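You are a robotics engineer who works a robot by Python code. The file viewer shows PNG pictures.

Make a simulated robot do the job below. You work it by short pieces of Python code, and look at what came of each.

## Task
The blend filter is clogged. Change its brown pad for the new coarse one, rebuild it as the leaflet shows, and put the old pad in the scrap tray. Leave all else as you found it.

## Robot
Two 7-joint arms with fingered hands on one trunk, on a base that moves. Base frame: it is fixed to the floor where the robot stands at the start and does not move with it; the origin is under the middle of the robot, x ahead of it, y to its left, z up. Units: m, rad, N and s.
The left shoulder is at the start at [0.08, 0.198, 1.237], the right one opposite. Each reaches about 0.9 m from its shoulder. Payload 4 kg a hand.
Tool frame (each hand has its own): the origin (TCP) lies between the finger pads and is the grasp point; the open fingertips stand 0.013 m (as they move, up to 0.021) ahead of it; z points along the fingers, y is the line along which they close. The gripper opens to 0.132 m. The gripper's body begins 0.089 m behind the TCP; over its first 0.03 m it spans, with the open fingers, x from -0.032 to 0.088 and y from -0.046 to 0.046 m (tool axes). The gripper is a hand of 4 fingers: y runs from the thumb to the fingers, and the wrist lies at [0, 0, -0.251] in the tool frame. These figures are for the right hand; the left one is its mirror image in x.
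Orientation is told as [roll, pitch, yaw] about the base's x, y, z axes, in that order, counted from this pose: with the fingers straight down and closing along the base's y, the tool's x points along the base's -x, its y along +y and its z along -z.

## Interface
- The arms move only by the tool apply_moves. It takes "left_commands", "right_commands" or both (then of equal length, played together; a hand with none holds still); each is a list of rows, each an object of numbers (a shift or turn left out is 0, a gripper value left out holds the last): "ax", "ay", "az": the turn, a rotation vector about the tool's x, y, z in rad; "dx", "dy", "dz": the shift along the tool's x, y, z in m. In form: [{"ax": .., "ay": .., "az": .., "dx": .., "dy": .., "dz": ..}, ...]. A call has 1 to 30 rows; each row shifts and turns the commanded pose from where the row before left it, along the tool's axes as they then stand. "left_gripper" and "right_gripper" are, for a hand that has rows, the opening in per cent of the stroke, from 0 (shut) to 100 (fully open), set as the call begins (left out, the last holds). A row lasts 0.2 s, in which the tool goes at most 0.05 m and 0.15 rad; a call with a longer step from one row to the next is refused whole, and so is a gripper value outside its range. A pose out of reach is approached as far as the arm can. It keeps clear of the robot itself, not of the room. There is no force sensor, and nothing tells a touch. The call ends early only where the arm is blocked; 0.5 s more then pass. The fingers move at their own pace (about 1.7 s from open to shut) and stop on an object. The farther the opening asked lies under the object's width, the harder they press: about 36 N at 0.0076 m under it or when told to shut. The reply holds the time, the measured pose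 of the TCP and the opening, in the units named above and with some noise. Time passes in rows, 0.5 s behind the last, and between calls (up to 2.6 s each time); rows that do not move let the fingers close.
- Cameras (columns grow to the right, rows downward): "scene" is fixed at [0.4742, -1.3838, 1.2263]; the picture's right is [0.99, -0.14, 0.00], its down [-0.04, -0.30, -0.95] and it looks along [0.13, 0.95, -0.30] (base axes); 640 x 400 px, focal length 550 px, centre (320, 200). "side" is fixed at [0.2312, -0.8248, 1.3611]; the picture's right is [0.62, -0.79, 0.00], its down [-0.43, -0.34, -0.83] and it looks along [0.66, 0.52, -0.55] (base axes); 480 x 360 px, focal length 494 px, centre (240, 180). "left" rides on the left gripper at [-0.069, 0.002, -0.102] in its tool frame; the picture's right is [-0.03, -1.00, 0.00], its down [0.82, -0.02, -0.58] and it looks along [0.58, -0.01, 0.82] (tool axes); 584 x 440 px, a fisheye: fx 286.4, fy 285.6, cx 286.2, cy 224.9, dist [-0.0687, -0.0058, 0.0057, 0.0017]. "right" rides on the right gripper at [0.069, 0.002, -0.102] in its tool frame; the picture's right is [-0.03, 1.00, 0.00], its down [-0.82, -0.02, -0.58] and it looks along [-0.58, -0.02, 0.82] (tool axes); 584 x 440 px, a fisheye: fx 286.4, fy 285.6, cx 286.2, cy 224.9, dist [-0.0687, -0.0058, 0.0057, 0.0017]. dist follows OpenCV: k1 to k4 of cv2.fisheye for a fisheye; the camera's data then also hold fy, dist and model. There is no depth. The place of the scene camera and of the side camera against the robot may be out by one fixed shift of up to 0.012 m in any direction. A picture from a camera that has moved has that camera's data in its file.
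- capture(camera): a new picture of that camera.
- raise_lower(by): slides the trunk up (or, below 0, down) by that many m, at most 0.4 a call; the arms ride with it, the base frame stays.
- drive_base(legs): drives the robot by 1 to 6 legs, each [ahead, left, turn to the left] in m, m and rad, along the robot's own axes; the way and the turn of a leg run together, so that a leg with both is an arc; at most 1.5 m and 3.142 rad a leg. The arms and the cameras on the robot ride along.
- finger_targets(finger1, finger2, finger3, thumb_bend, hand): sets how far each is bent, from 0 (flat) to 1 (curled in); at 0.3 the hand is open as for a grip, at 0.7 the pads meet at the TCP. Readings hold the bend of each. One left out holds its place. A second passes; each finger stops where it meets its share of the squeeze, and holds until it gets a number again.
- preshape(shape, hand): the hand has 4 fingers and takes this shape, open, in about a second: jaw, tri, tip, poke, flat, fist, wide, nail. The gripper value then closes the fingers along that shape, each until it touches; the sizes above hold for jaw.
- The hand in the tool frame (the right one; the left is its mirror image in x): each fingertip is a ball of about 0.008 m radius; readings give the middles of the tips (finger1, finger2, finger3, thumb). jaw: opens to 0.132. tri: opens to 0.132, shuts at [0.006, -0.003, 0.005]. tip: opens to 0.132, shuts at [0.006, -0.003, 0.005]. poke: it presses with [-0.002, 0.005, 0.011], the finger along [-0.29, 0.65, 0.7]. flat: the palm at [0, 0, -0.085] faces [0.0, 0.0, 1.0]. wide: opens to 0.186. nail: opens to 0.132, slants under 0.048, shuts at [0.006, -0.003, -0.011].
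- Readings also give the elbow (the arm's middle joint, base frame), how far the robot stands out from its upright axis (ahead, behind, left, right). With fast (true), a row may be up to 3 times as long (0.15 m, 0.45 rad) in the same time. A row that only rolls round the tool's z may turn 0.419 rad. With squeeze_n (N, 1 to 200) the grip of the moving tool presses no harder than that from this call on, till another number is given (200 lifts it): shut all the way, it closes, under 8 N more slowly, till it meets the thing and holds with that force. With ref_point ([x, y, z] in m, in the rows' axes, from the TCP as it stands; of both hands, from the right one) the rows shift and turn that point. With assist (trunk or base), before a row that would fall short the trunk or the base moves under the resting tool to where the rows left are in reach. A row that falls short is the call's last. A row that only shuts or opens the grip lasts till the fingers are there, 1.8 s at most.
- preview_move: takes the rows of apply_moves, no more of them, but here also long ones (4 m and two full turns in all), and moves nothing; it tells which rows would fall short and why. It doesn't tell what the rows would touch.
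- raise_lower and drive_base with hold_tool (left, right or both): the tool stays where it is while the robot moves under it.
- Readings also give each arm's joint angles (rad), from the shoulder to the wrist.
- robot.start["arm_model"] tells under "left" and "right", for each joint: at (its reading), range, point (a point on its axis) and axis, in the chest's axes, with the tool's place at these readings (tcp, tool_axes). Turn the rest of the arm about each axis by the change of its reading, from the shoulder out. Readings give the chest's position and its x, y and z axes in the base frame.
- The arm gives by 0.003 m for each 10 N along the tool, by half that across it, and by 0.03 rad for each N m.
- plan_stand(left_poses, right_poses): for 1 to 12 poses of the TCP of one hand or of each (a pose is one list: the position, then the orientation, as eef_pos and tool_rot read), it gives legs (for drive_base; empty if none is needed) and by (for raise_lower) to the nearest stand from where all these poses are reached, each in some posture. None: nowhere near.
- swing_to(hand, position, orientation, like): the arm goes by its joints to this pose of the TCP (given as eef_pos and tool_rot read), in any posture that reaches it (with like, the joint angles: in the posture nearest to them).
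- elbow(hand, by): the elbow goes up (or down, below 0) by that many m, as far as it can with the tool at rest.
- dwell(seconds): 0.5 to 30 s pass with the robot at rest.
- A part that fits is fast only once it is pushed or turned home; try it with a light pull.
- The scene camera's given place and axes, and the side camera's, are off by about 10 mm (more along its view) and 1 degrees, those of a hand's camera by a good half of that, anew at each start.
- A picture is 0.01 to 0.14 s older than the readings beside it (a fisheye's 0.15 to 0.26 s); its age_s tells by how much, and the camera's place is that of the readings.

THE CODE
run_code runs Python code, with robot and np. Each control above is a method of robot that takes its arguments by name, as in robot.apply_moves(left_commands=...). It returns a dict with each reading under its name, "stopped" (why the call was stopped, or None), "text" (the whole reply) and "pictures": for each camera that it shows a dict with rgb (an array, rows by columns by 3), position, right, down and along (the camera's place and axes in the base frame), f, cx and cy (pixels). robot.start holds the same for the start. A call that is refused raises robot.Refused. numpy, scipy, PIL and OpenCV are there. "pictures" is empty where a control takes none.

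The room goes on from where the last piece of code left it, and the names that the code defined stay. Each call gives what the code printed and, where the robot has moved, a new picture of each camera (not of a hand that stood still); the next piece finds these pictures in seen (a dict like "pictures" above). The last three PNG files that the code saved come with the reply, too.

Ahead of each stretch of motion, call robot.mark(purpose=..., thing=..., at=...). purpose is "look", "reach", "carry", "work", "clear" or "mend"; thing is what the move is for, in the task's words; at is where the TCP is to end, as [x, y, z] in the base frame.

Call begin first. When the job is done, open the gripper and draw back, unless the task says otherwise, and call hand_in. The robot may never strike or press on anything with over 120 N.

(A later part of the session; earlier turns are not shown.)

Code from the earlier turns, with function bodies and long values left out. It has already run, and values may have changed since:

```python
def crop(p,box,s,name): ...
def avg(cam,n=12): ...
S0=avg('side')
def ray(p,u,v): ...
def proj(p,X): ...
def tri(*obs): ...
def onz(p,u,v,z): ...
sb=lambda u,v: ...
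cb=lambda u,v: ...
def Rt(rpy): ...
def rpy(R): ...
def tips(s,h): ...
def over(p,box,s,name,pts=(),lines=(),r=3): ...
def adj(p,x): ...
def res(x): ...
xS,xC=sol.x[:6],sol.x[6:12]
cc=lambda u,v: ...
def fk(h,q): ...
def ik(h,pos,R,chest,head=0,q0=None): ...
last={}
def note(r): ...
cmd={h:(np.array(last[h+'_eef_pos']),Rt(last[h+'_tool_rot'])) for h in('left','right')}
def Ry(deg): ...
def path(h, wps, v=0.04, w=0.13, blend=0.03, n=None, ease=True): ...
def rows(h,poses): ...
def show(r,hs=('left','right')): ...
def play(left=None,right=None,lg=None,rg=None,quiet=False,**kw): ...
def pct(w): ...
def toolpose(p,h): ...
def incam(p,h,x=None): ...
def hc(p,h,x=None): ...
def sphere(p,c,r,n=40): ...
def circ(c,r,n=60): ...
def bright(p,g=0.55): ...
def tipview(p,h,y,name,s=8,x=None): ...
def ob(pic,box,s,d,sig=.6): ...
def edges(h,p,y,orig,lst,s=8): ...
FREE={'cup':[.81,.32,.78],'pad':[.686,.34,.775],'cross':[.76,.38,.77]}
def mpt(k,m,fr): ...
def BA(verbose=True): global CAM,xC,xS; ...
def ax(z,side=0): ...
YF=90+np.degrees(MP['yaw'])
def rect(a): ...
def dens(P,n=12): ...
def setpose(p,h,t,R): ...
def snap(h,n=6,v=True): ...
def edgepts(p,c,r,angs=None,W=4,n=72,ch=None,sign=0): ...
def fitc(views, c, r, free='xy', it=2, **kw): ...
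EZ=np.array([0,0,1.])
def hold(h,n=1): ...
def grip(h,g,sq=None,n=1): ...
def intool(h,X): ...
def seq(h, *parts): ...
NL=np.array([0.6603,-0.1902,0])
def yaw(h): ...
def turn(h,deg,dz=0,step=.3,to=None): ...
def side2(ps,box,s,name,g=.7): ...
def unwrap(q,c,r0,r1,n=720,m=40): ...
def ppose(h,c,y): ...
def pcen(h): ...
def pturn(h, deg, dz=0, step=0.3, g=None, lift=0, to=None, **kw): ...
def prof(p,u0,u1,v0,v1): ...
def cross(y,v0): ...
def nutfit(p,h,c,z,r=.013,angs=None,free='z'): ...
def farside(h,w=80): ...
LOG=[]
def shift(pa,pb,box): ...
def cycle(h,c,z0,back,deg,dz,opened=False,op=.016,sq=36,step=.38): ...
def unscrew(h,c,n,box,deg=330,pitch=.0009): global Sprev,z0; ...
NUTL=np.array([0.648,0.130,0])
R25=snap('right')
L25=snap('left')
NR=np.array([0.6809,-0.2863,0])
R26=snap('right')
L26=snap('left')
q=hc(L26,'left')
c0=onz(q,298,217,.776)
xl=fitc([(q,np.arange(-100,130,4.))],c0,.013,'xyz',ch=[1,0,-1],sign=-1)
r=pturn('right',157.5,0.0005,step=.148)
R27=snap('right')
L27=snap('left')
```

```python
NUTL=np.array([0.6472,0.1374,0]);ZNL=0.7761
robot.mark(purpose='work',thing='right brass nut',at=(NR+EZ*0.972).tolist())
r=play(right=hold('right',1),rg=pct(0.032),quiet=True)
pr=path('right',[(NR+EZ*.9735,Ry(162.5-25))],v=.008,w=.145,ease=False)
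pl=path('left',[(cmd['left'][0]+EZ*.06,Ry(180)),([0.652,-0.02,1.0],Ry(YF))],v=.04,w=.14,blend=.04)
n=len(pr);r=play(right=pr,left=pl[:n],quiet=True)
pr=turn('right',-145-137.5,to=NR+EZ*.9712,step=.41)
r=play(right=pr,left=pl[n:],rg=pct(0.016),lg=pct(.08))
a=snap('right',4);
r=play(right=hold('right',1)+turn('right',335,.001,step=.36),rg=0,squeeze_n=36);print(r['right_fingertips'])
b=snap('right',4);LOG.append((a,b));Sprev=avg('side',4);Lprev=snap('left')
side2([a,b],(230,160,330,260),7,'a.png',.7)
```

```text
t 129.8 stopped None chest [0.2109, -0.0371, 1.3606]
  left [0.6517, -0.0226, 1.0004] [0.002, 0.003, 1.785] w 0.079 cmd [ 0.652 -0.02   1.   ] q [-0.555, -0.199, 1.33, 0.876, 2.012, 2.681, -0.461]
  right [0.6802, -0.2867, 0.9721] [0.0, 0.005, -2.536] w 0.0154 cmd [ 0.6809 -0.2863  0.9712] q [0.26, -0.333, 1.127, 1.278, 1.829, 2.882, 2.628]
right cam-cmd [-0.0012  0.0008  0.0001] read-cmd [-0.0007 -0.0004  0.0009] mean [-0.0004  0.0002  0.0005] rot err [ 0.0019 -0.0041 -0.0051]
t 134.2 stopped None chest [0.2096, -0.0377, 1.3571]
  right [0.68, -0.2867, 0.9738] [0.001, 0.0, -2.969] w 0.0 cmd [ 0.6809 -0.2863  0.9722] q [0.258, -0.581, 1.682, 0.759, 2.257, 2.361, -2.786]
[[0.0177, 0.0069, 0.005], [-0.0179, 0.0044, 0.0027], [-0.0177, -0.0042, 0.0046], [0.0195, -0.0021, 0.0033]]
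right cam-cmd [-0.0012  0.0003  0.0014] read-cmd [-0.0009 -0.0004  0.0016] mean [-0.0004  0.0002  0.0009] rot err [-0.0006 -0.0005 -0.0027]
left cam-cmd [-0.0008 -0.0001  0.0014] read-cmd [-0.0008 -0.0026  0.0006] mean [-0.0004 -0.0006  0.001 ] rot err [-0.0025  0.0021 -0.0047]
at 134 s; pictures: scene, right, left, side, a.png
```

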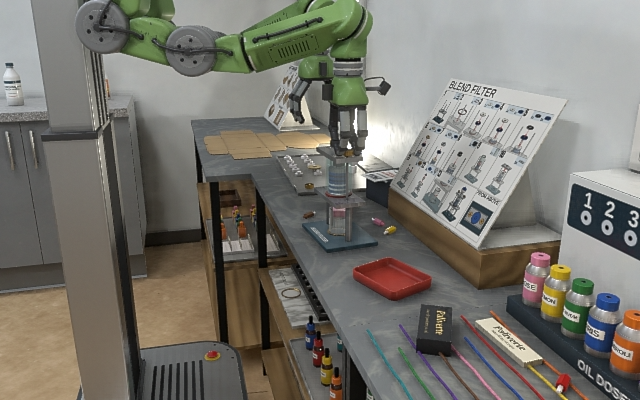

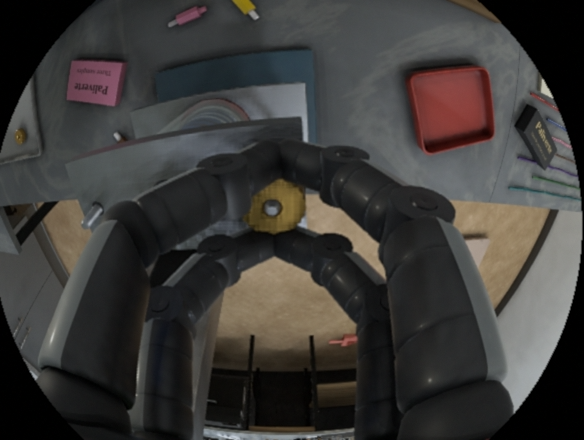

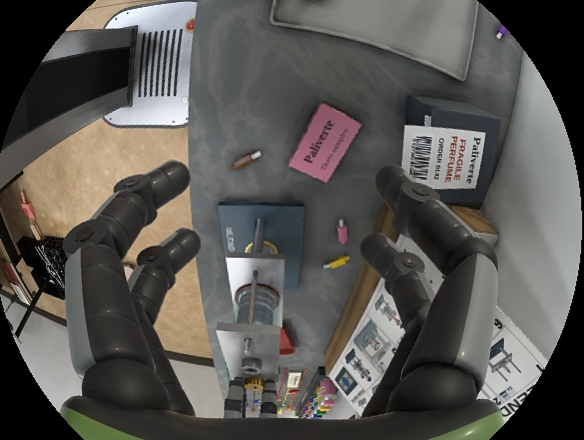

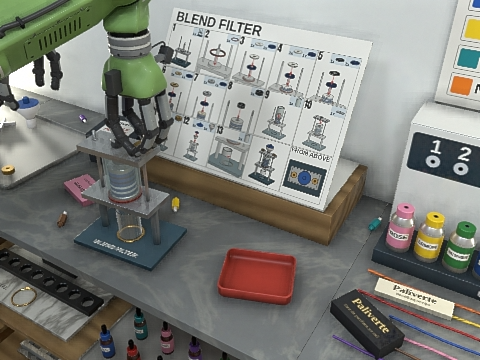

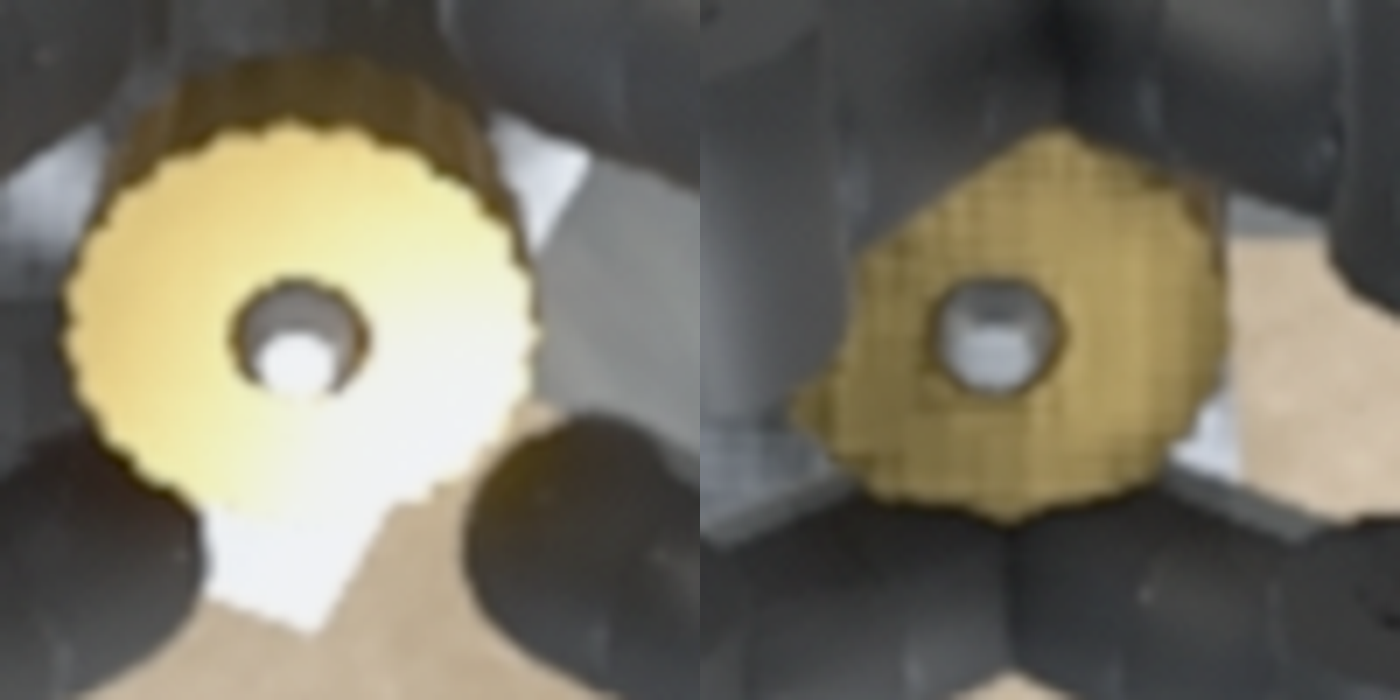

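```python
z0=.9712
for i,dz in enumerate((.001,.003,.003)):
    z0+=.00088
    a,b=cycle('right',NR,z0,335,335,dz)
    if i==1: Sprev=avg('side',4)
Sn=avg('side',4);d=shift(Sprev,Sn,(112,62,165,115));pz=(proj(adj(S0,xS),cmd['right'][0]+EZ*.051)-proj(adj(S0,xS),cmd['right'][0]+EZ*.05))[0,1];print('rise',d[1]/pz);Sprev=Sn
side2([LOG[-3][1],LOG[-2][1],a,b],(245,180,305,245),6,'a.png',.7)
```

```text
t 143.7 cmd [ 0.6809 -0.2863  0.9731] read [0.6805, -0.2869, 0.9752] [-0.005, 0.001, -2.969] q7 2.63 -2.801 tips [ 0.0049  0.0039 -0.005  -0.0027]
t 152.8 cmd [ 0.6809 -0.2863  0.976 ] read [0.6803, -0.2855, 0.9768] [-0.002, 0.0, -2.964] q7 2.632 -2.817 tips [ 0.0037  0.0019 -0.002  -0.002 ]
t 161.9 cmd [ 0.6809 -0.2863  0.9768] read [0.6813, -0.2872, 0.9785] [-0.006, 0.0, -2.966] q7 2.758 -2.822 tips [ 0.0049  0.0048 -0.0051 -0.0025]
rise 1.7953560489161224
at 162 s; pictures: scene, right, side, a.png
```

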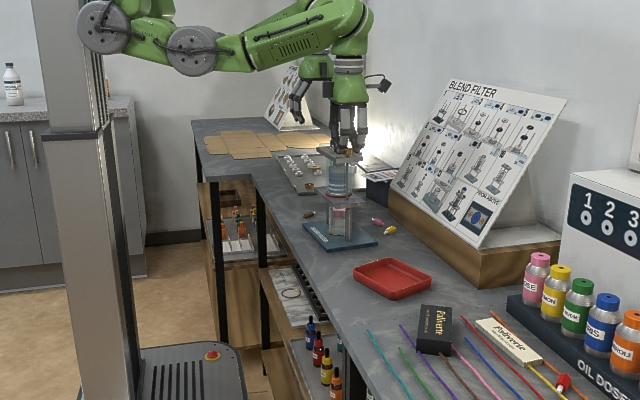

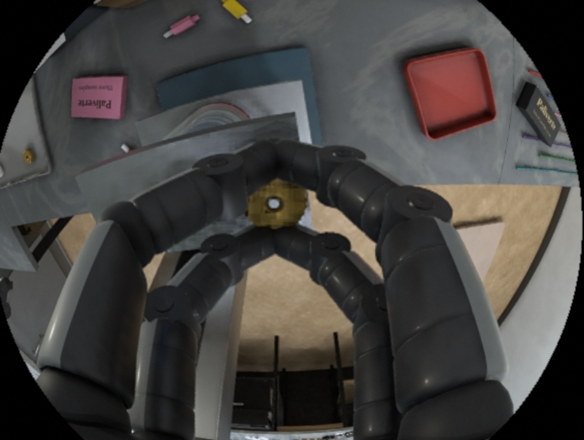

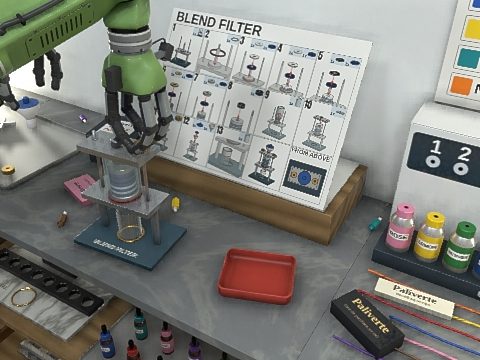

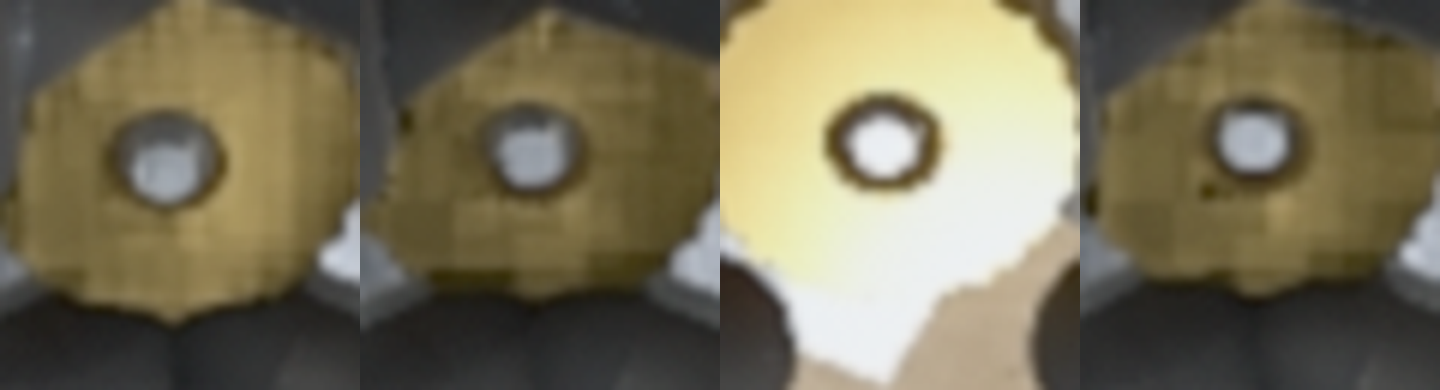

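```python
a,b=cycle('right',NR,.9728,335,335,.004)
side2([LOG[-2][0],LOG[-2][1],a,b],(245,180,305,245),6,'a.png',.7)
```

```text
t 170.8 cmd [ 0.6809 -0.2863  0.9768] read [0.6807, -0.2854, 0.9779] [-0.005, 0.003, -2.963] q7 2.632 -2.808 tips [ 0.005   0.0022 -0.004   0.    ]
at 171 s; pictures: scene, side, a.png
```

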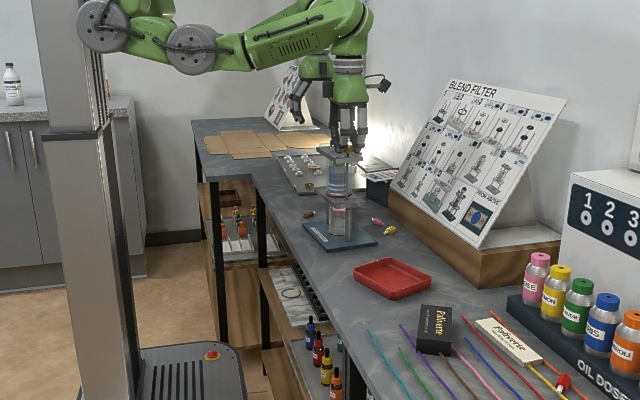

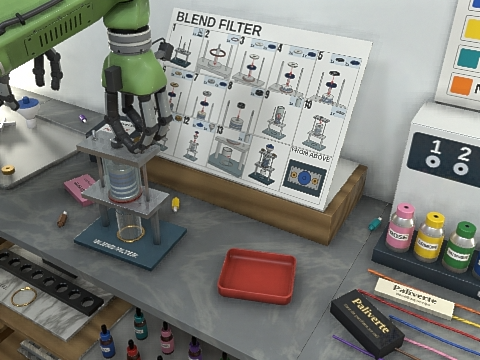

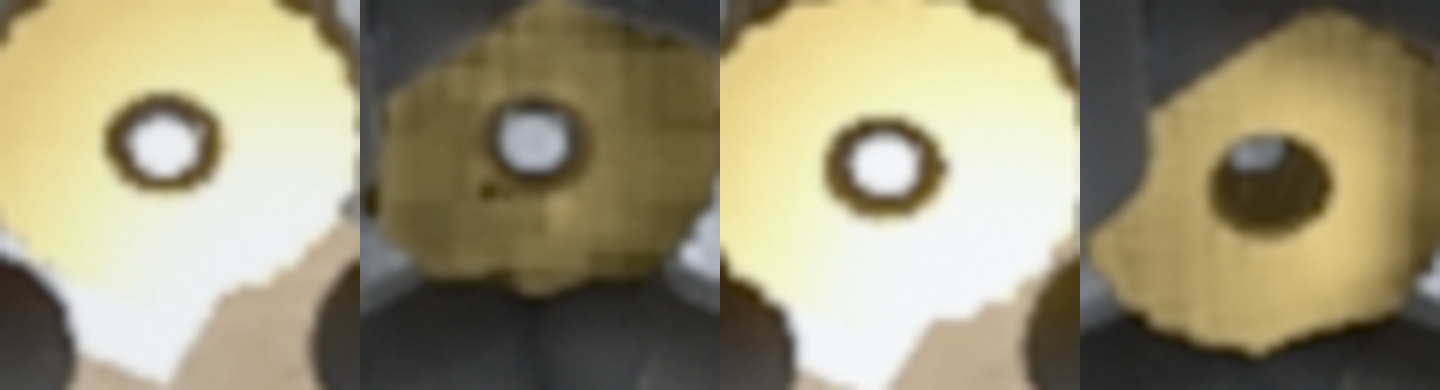

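```python
robot.mark(purpose='carry',thing='right brass nut',at=[0.655,-0.385,0.775])
r=play(right=path('right',[(NR+EZ*1.0,None)],v=.008)+[(NR+EZ*1.0,cmd['right'][1])]*2)
R28=snap('right');q=hc(R28,'right')
over(bright(q,.7),(200,140,350,290),6,'a.png',lines=[circ(cmd['right'][0],.013),circ(cmd['right'][0],.0037)])
over(bright(adj(avg('scene',8),xC),.7),(320,120,380,170),16,'c.png',pts=[NR+EZ*z for z in np.arange(.96,1.011,.01)])
q=CAM['R1']
for uv in [(215,14),(239,92),(318,74)]: print(onz(q,*uv,.782))
print('base corners',rect('base')[:4]);print('edge',onz(q,372,50,.7615),onz(q,365,110,.7615))
```

```text
t 172.4 stopped None chest [0.2106, -0.0385, 1.3561]
  right [0.6797, -0.2865, 1.0011] [-0.005, 0.003, -2.967] w 0.0 cmd [ 0.6809 -0.2863  1.    ] q [0.262, -0.555, 1.682, 0.822, 2.136, 2.534, -2.918]
right cam-cmd [-0.0012 -0.0006  0.0015] read-cmd [-0.0012 -0.0002  0.0011] mean [-0.0006 -0.0002  0.0014] rot err [ 0.0047 -0.0019  0.0007]
[ 0.7988 -0.5139  0.782 ]
[ 0.7497 -0.4112  0.782 ]
[ 0.6602 -0.453   0.782 ]
base corners [array([ 0.5944, -0.1684,  0.7695]), array([ 0.6314, -0.3329,  0.7695]), array([ 0.7466, -0.307 ,  0.7695]), array([ 0.7096, -0.1425,  0.7695])]
edge [ 0.5971 -0.507   0.7615] [ 0.5838 -0.4195  0.7615]
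at 172 s; pictures: scene, right, side, a.png, c.png
```

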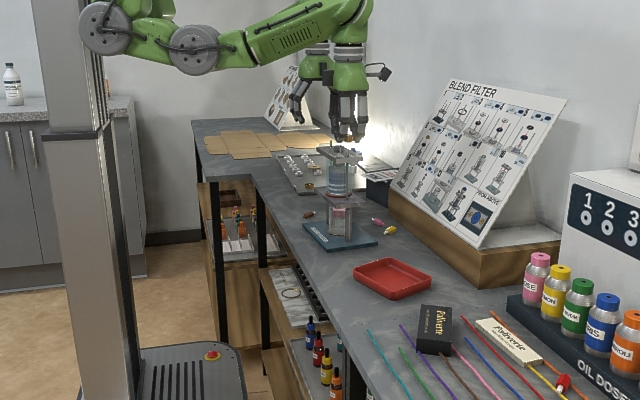

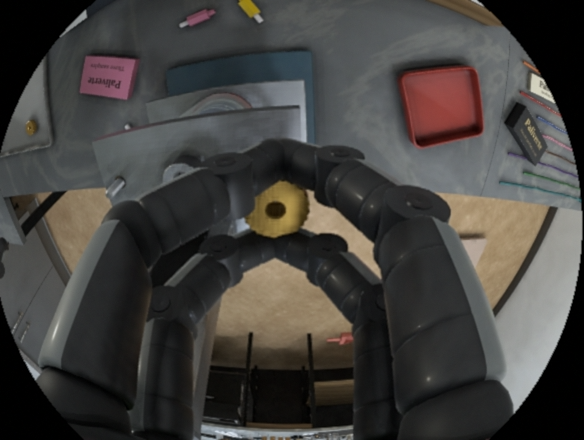

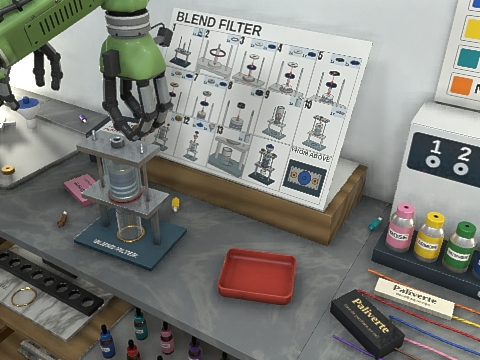

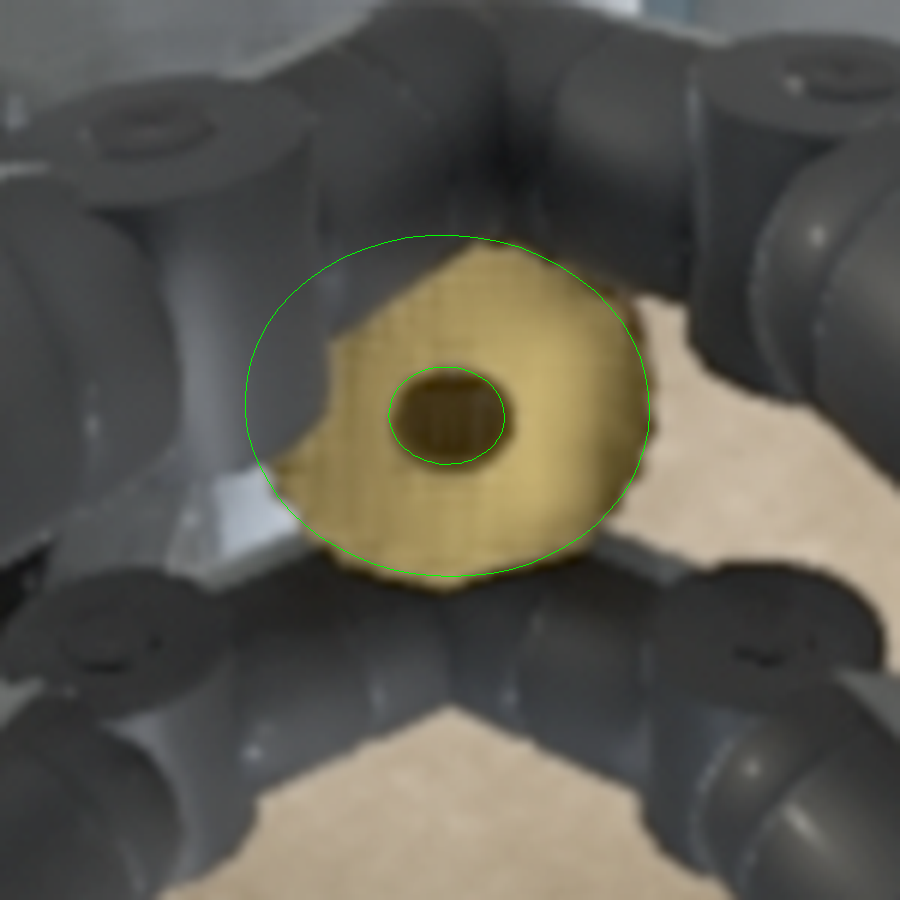

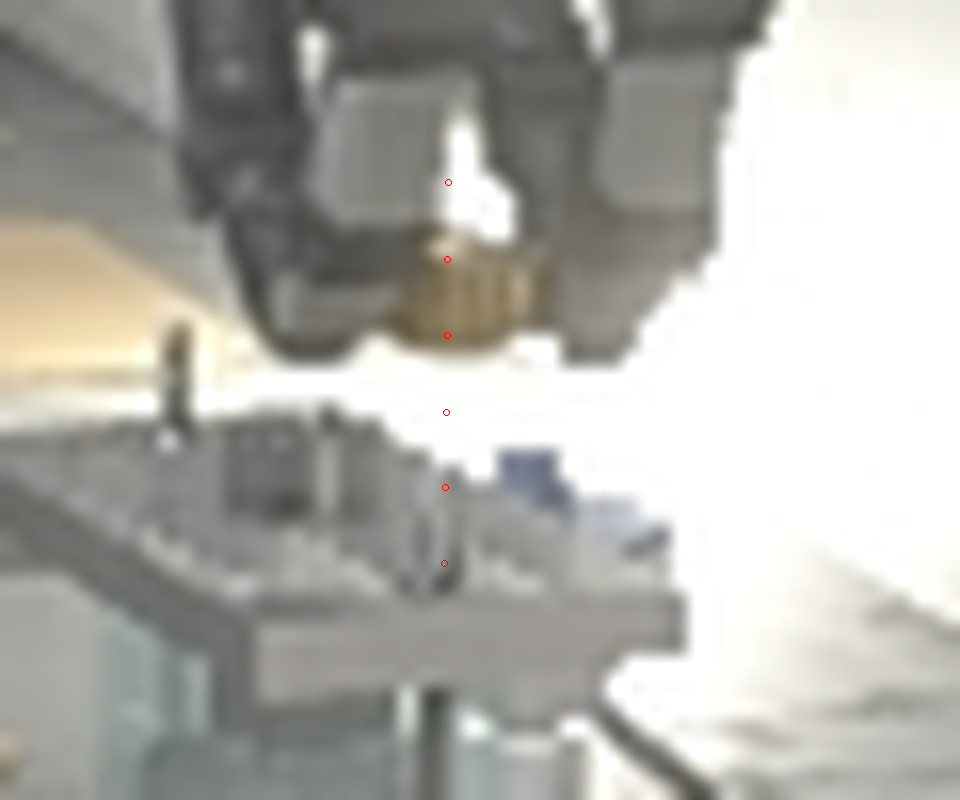

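```python
NUTR=np.array([0.655,-0.388,0]);AXL=np.array([0.6708,-0.2370,0])
pr=seq('right',([(NUTR+[0.005,0,0.995],Ry(150)),(NUTR+EZ*0.85,Ry(YF)),(NUTR+EZ*0.79,None)],dict(v=.035,w=.14,blend=.05)),([(NUTR+EZ*0.7725,None)],dict(v=.006,ease=False)))
pl=hold('left',7)+path('left',[(AXL+EZ*1.0+[0,.08,.015],None),(AXL+EZ*1.0,None)],v=.035)
print(len(pr),len(pl),robot.preview_move(right_commands=rows('right',pr))['text'])
r=play(right=pr,left=pl)
robot.mark(purpose='clear',thing='right brass nut',at=(NUTR+EZ*0.7725).tolist())
r=play(right=hold('right',1),rg=pct(.05),quiet=True)
r=note(robot.dwell(seconds=0.5))
R29=snap('right');L29=snap('left')
q=hc(L29,'left')
over(bright(q,.8),(190,40,390,290),4,'a.png',lines=[dens(rect('top')),circ(FREE['collar'],.0097)],pts=[NL+EZ*.9725])
over(bright(hc(R29,'right'),.7),(170,120,380,300),5,'b.png')
```

```text
17 15 every row is in reach
right fingertips at the last pose, as now bent (base frame): [[0.654, -0.406, 0.768], [0.649, -0.37, 0.77], [0.655, -0.369, 0.771], [0.659, -0.406, 0.771]]
t 176.2 stopped None chest [0.2092, -0.0379, 1.3586]
  left [0.6707, -0.2372, 1.0023] [0.002, 0.003, 1.785] w 0.0791 cmd [ 0.6708 -0.237   1.    ] q [-0.888, 0.602, 0.644, 0.618, 2.257, 2.368, 0.115]
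  right [0.6547, -0.3862, 0.7742] [0.0, -0.003, 1.792] w 0.0 cmd [ 0.655  -0.388   0.7725] q [0.538, -0.218, 0.731, 1.047, 2.536, 1.899, -1.269]
right cam-cmd [ 0.0003  0.0006 -0.0004] read-cmd [-0.0001  0.0001  0.0004] mean [-0.0006 -0.0003  0.0014] rot err [0.0071 0.0018 0.0013]
left cam-cmd [0.0001 0.0002 0.003 ] read-cmd [-0.0001 -0.0003  0.0021] mean [-0.0001 -0.0005  0.0013] rot err [-0.0023  0.0018 -0.0044]
at 178 s; pictures: scene, right, left, side, a.png, b.png
```

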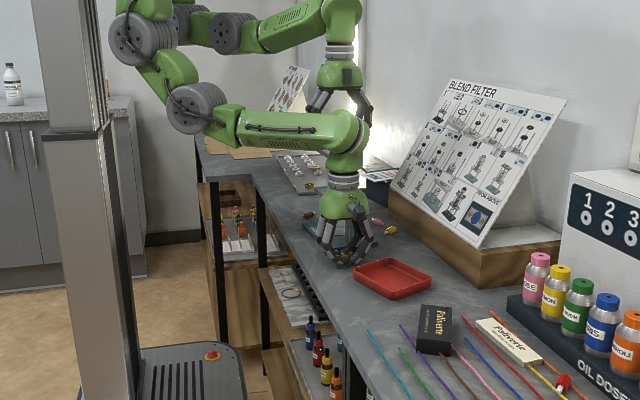

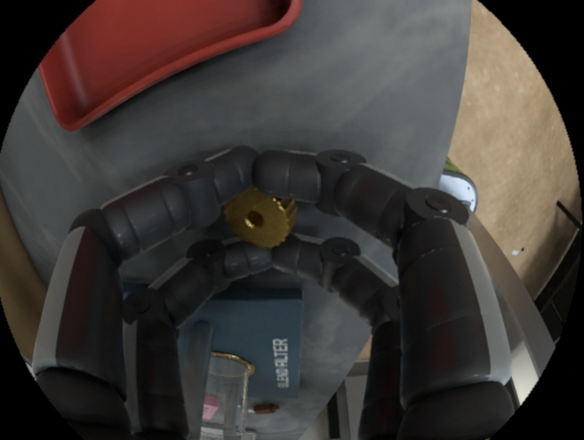

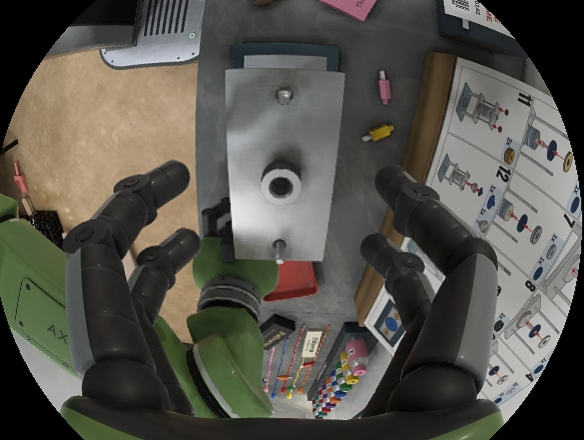

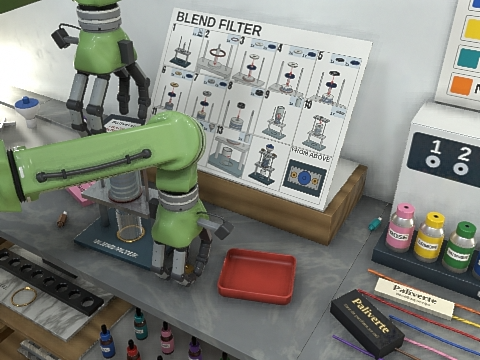

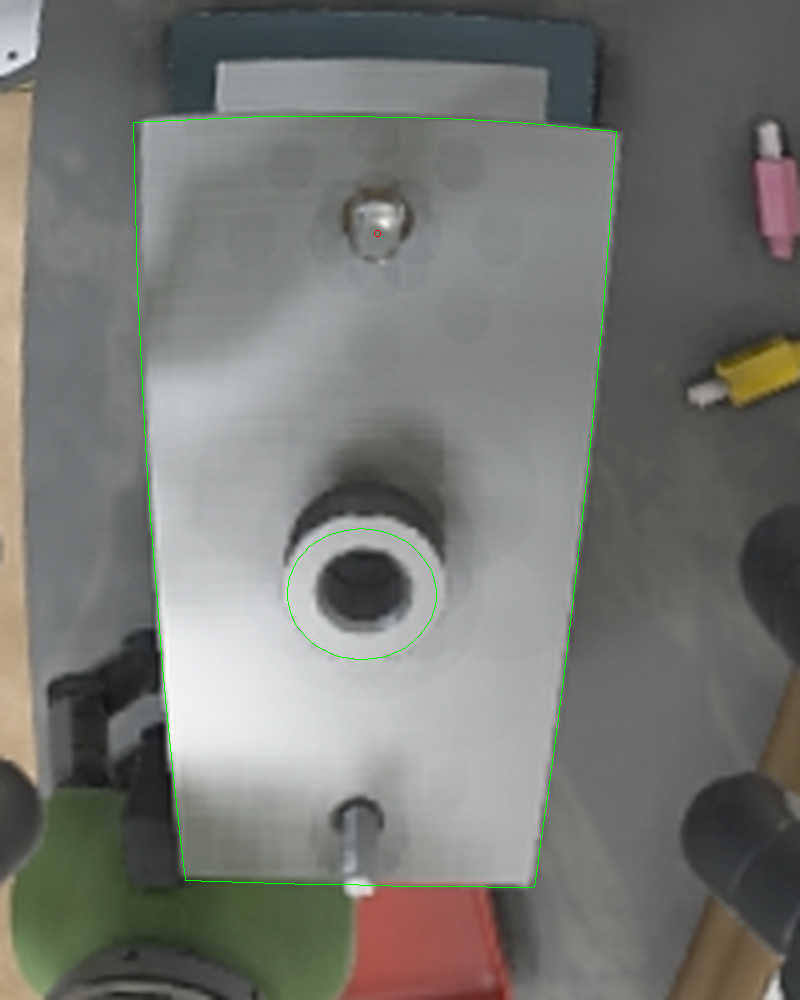

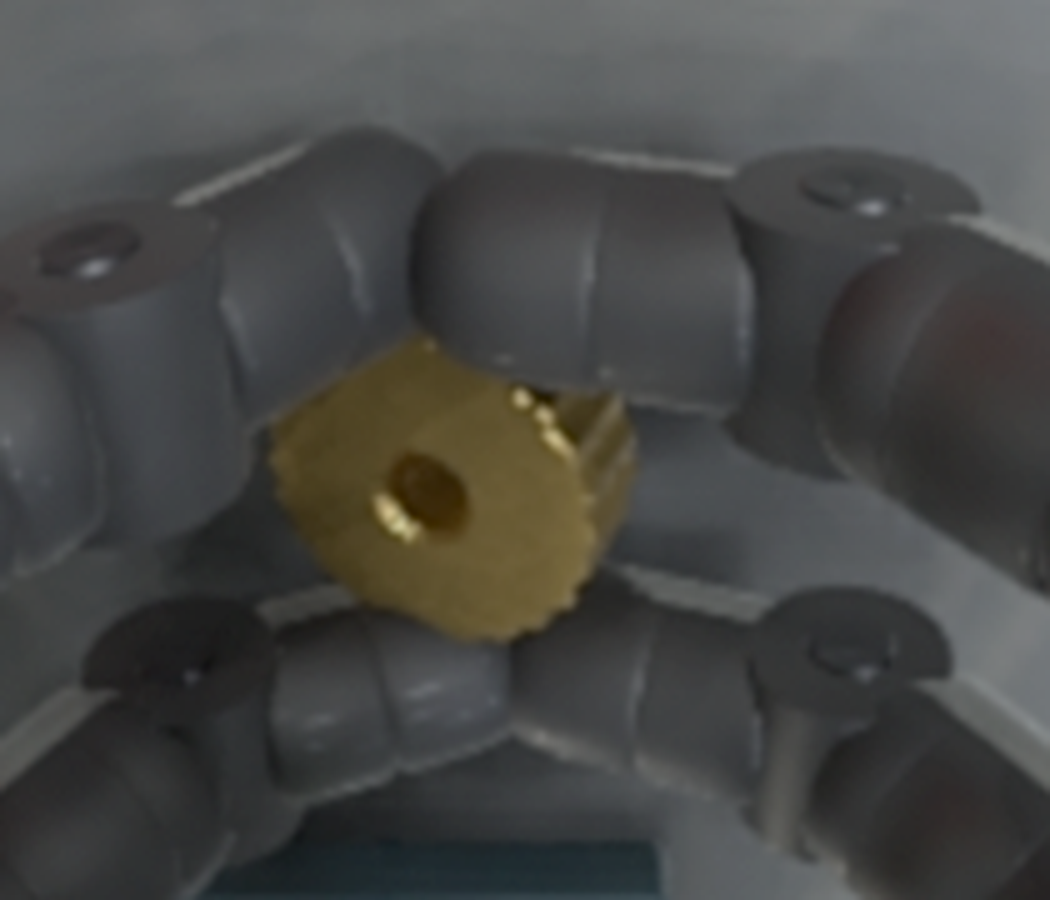

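```python
print(last['right_fingertips'],last['right_bend'],last['right_grip_width'],last['right_eef_pos'],last['right_tool_rot'])
over(bright(adj(avg('scene',8),xC),.6),(310,215,390,280),14,'c.png',pts=[NUTR+EZ*.7615])
over(bright(adj(avg('side',8),xS),.6),(140,230,220,300),13,'b.png',pts=[NUTR+EZ*.7615])
```

```text
[[0.0185, 0.0103, -0.0003], [-0.0184, 0.011, 0.0012], [-0.0183, -0.0105, 0.001], [0.019, -0.0169, 0.0018]] [0.71, 0.7, 0.7, 0.62] 0.0652 [0.6549, -0.3879, 0.7729] [0.0, -0.008, 1.79]
at 178 s; pictures: c.png, b.png
```

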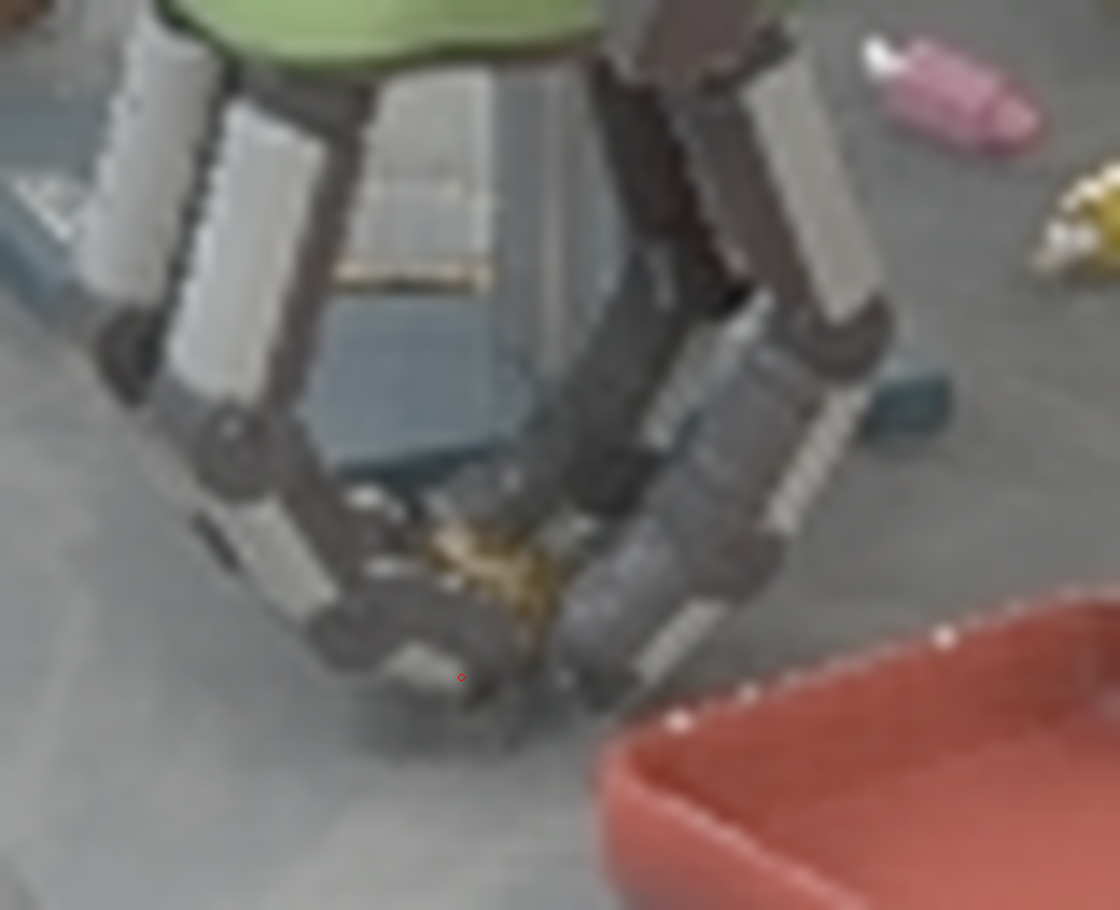

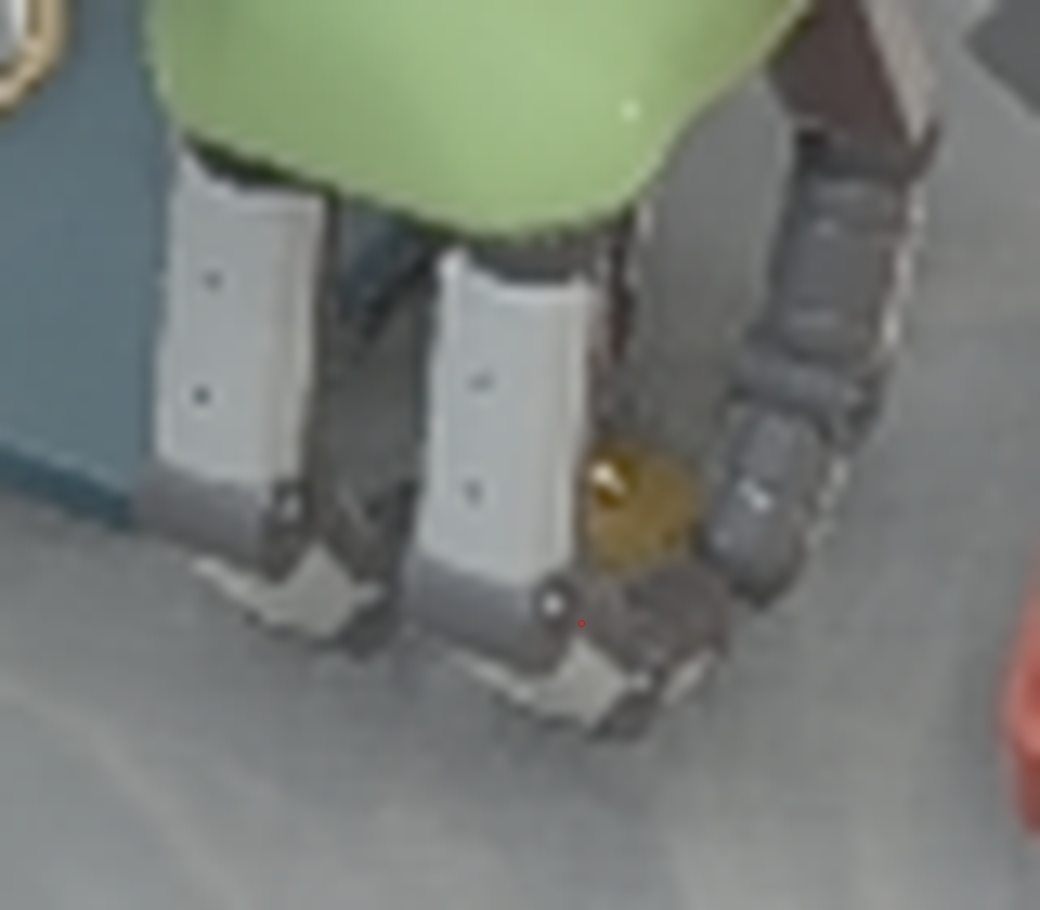

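```python
robot.mark(purpose='mend',thing='right brass nut',at=(NUTR+EZ*0.7775).tolist())
ps=path('right',[(NUTR+EZ*0.7775,None)],v=.0013,ease=False)
r=play(right=ps,rg=pct(.016));r=note(robot.dwell(seconds=0.5));print(r['right_fingertips'],r['right_grip_width'])
R30=snap('right')
over(bright(hc(R30,'right'),.7),(170,120,380,300),5,'b.png')
over(bright(adj(avg('scene',8),xC),.6),(310,215,390,280),12,'c.png',pts=[NUTR+EZ*.7615])
```

```text
t 179.3 stopped None chest [0.2093, -0.0384, 1.3585]
  right [0.6527, -0.3893, 0.7788] [0.0, -0.008, 1.79] w 0.0106 cmd [ 0.655  -0.388   0.7775] q [0.538, -0.208, 0.698, 1.093, 2.52, 1.932, -1.285]
[[0.0187, 0.0125, 0.0043], [-0.0184, 0.013, 0.0043], [-0.0178, -0.0127, 0.0034], [0.0187, -0.0135, 0.0037]] 0.016
right cam-cmd [-0.0012 -0.001   0.0001] read-cmd [-0.0021 -0.0013  0.0013] mean [-0.0007 -0.0004  0.0014] rot err [0.0074 0.0027 0.001 ]
at 180 s; pictures: scene, right, side, b.png, c.png
```

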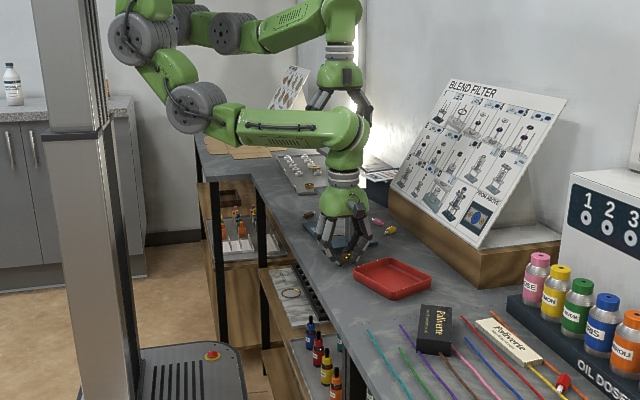

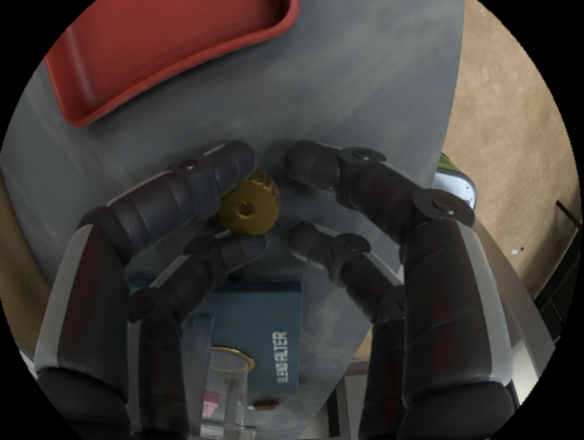

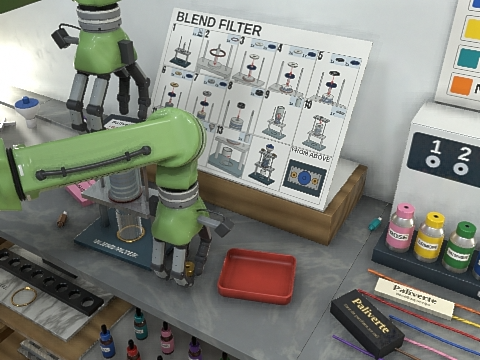

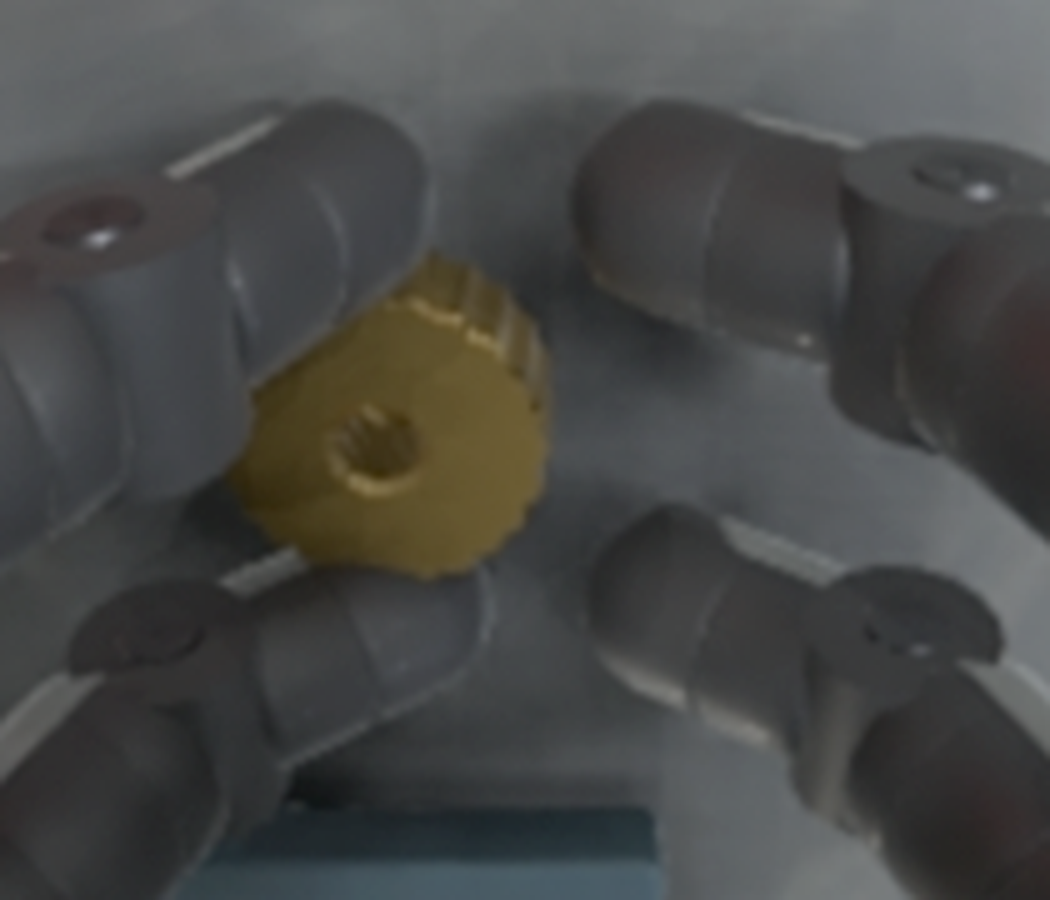

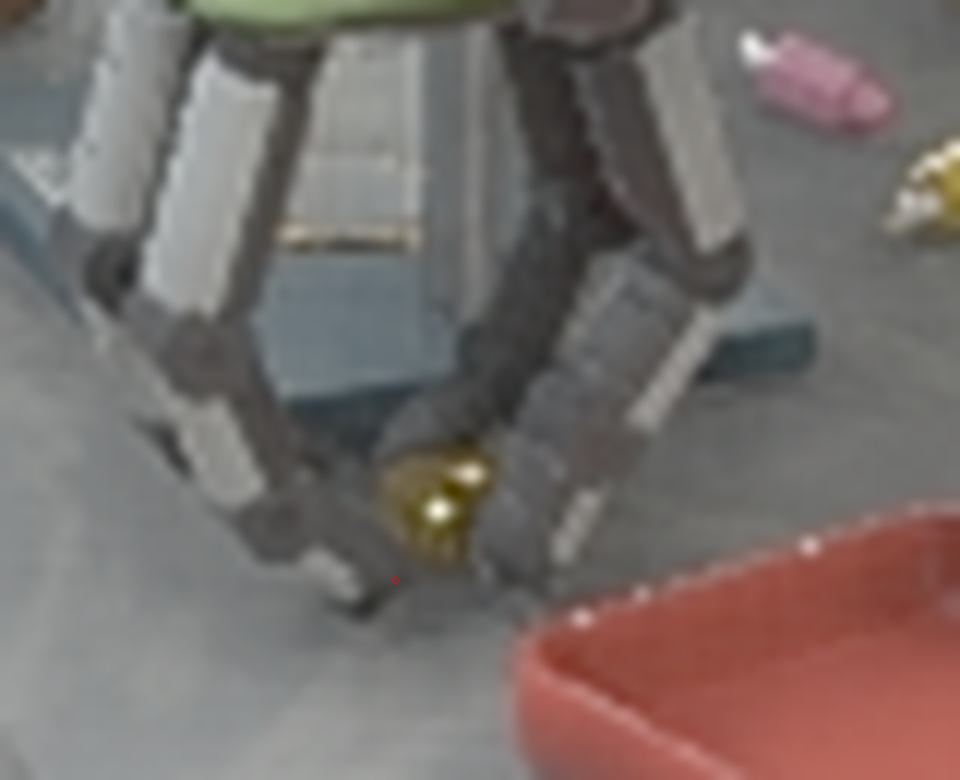

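```python
r=note(robot.finger_targets(thumb_bend=0.5,hand='right'));print(r['right_fingertips'],r['right_bend'])
r=note(robot.dwell(seconds=0.5))
R31=snap('right')
over(bright(hc(R31,'right'),.7),(150,120,380,300),5,'b.png')
over(bright(adj(avg('scene',8),xC),.6),(310,215,390,280),12,'c.png',pts=[NUTR+EZ*.7615])
```

```text
[[0.0183, 0.0149, 0.0046], [-0.0183, 0.0142, 0.0051], [-0.0181, -0.0146, 0.0042], [0.019, -0.0416, 0.0054]] [0.66, 0.67, 0.67, 0.49]
right cam-cmd [-0.001  -0.0006  0.0003] read-cmd [-0.002  -0.0009  0.0015] mean [-0.0008 -0.0005  0.0013] rot err [0.0075 0.0026 0.001 ]
at 181 s; pictures: scene, right, side, b.png, c.png
```

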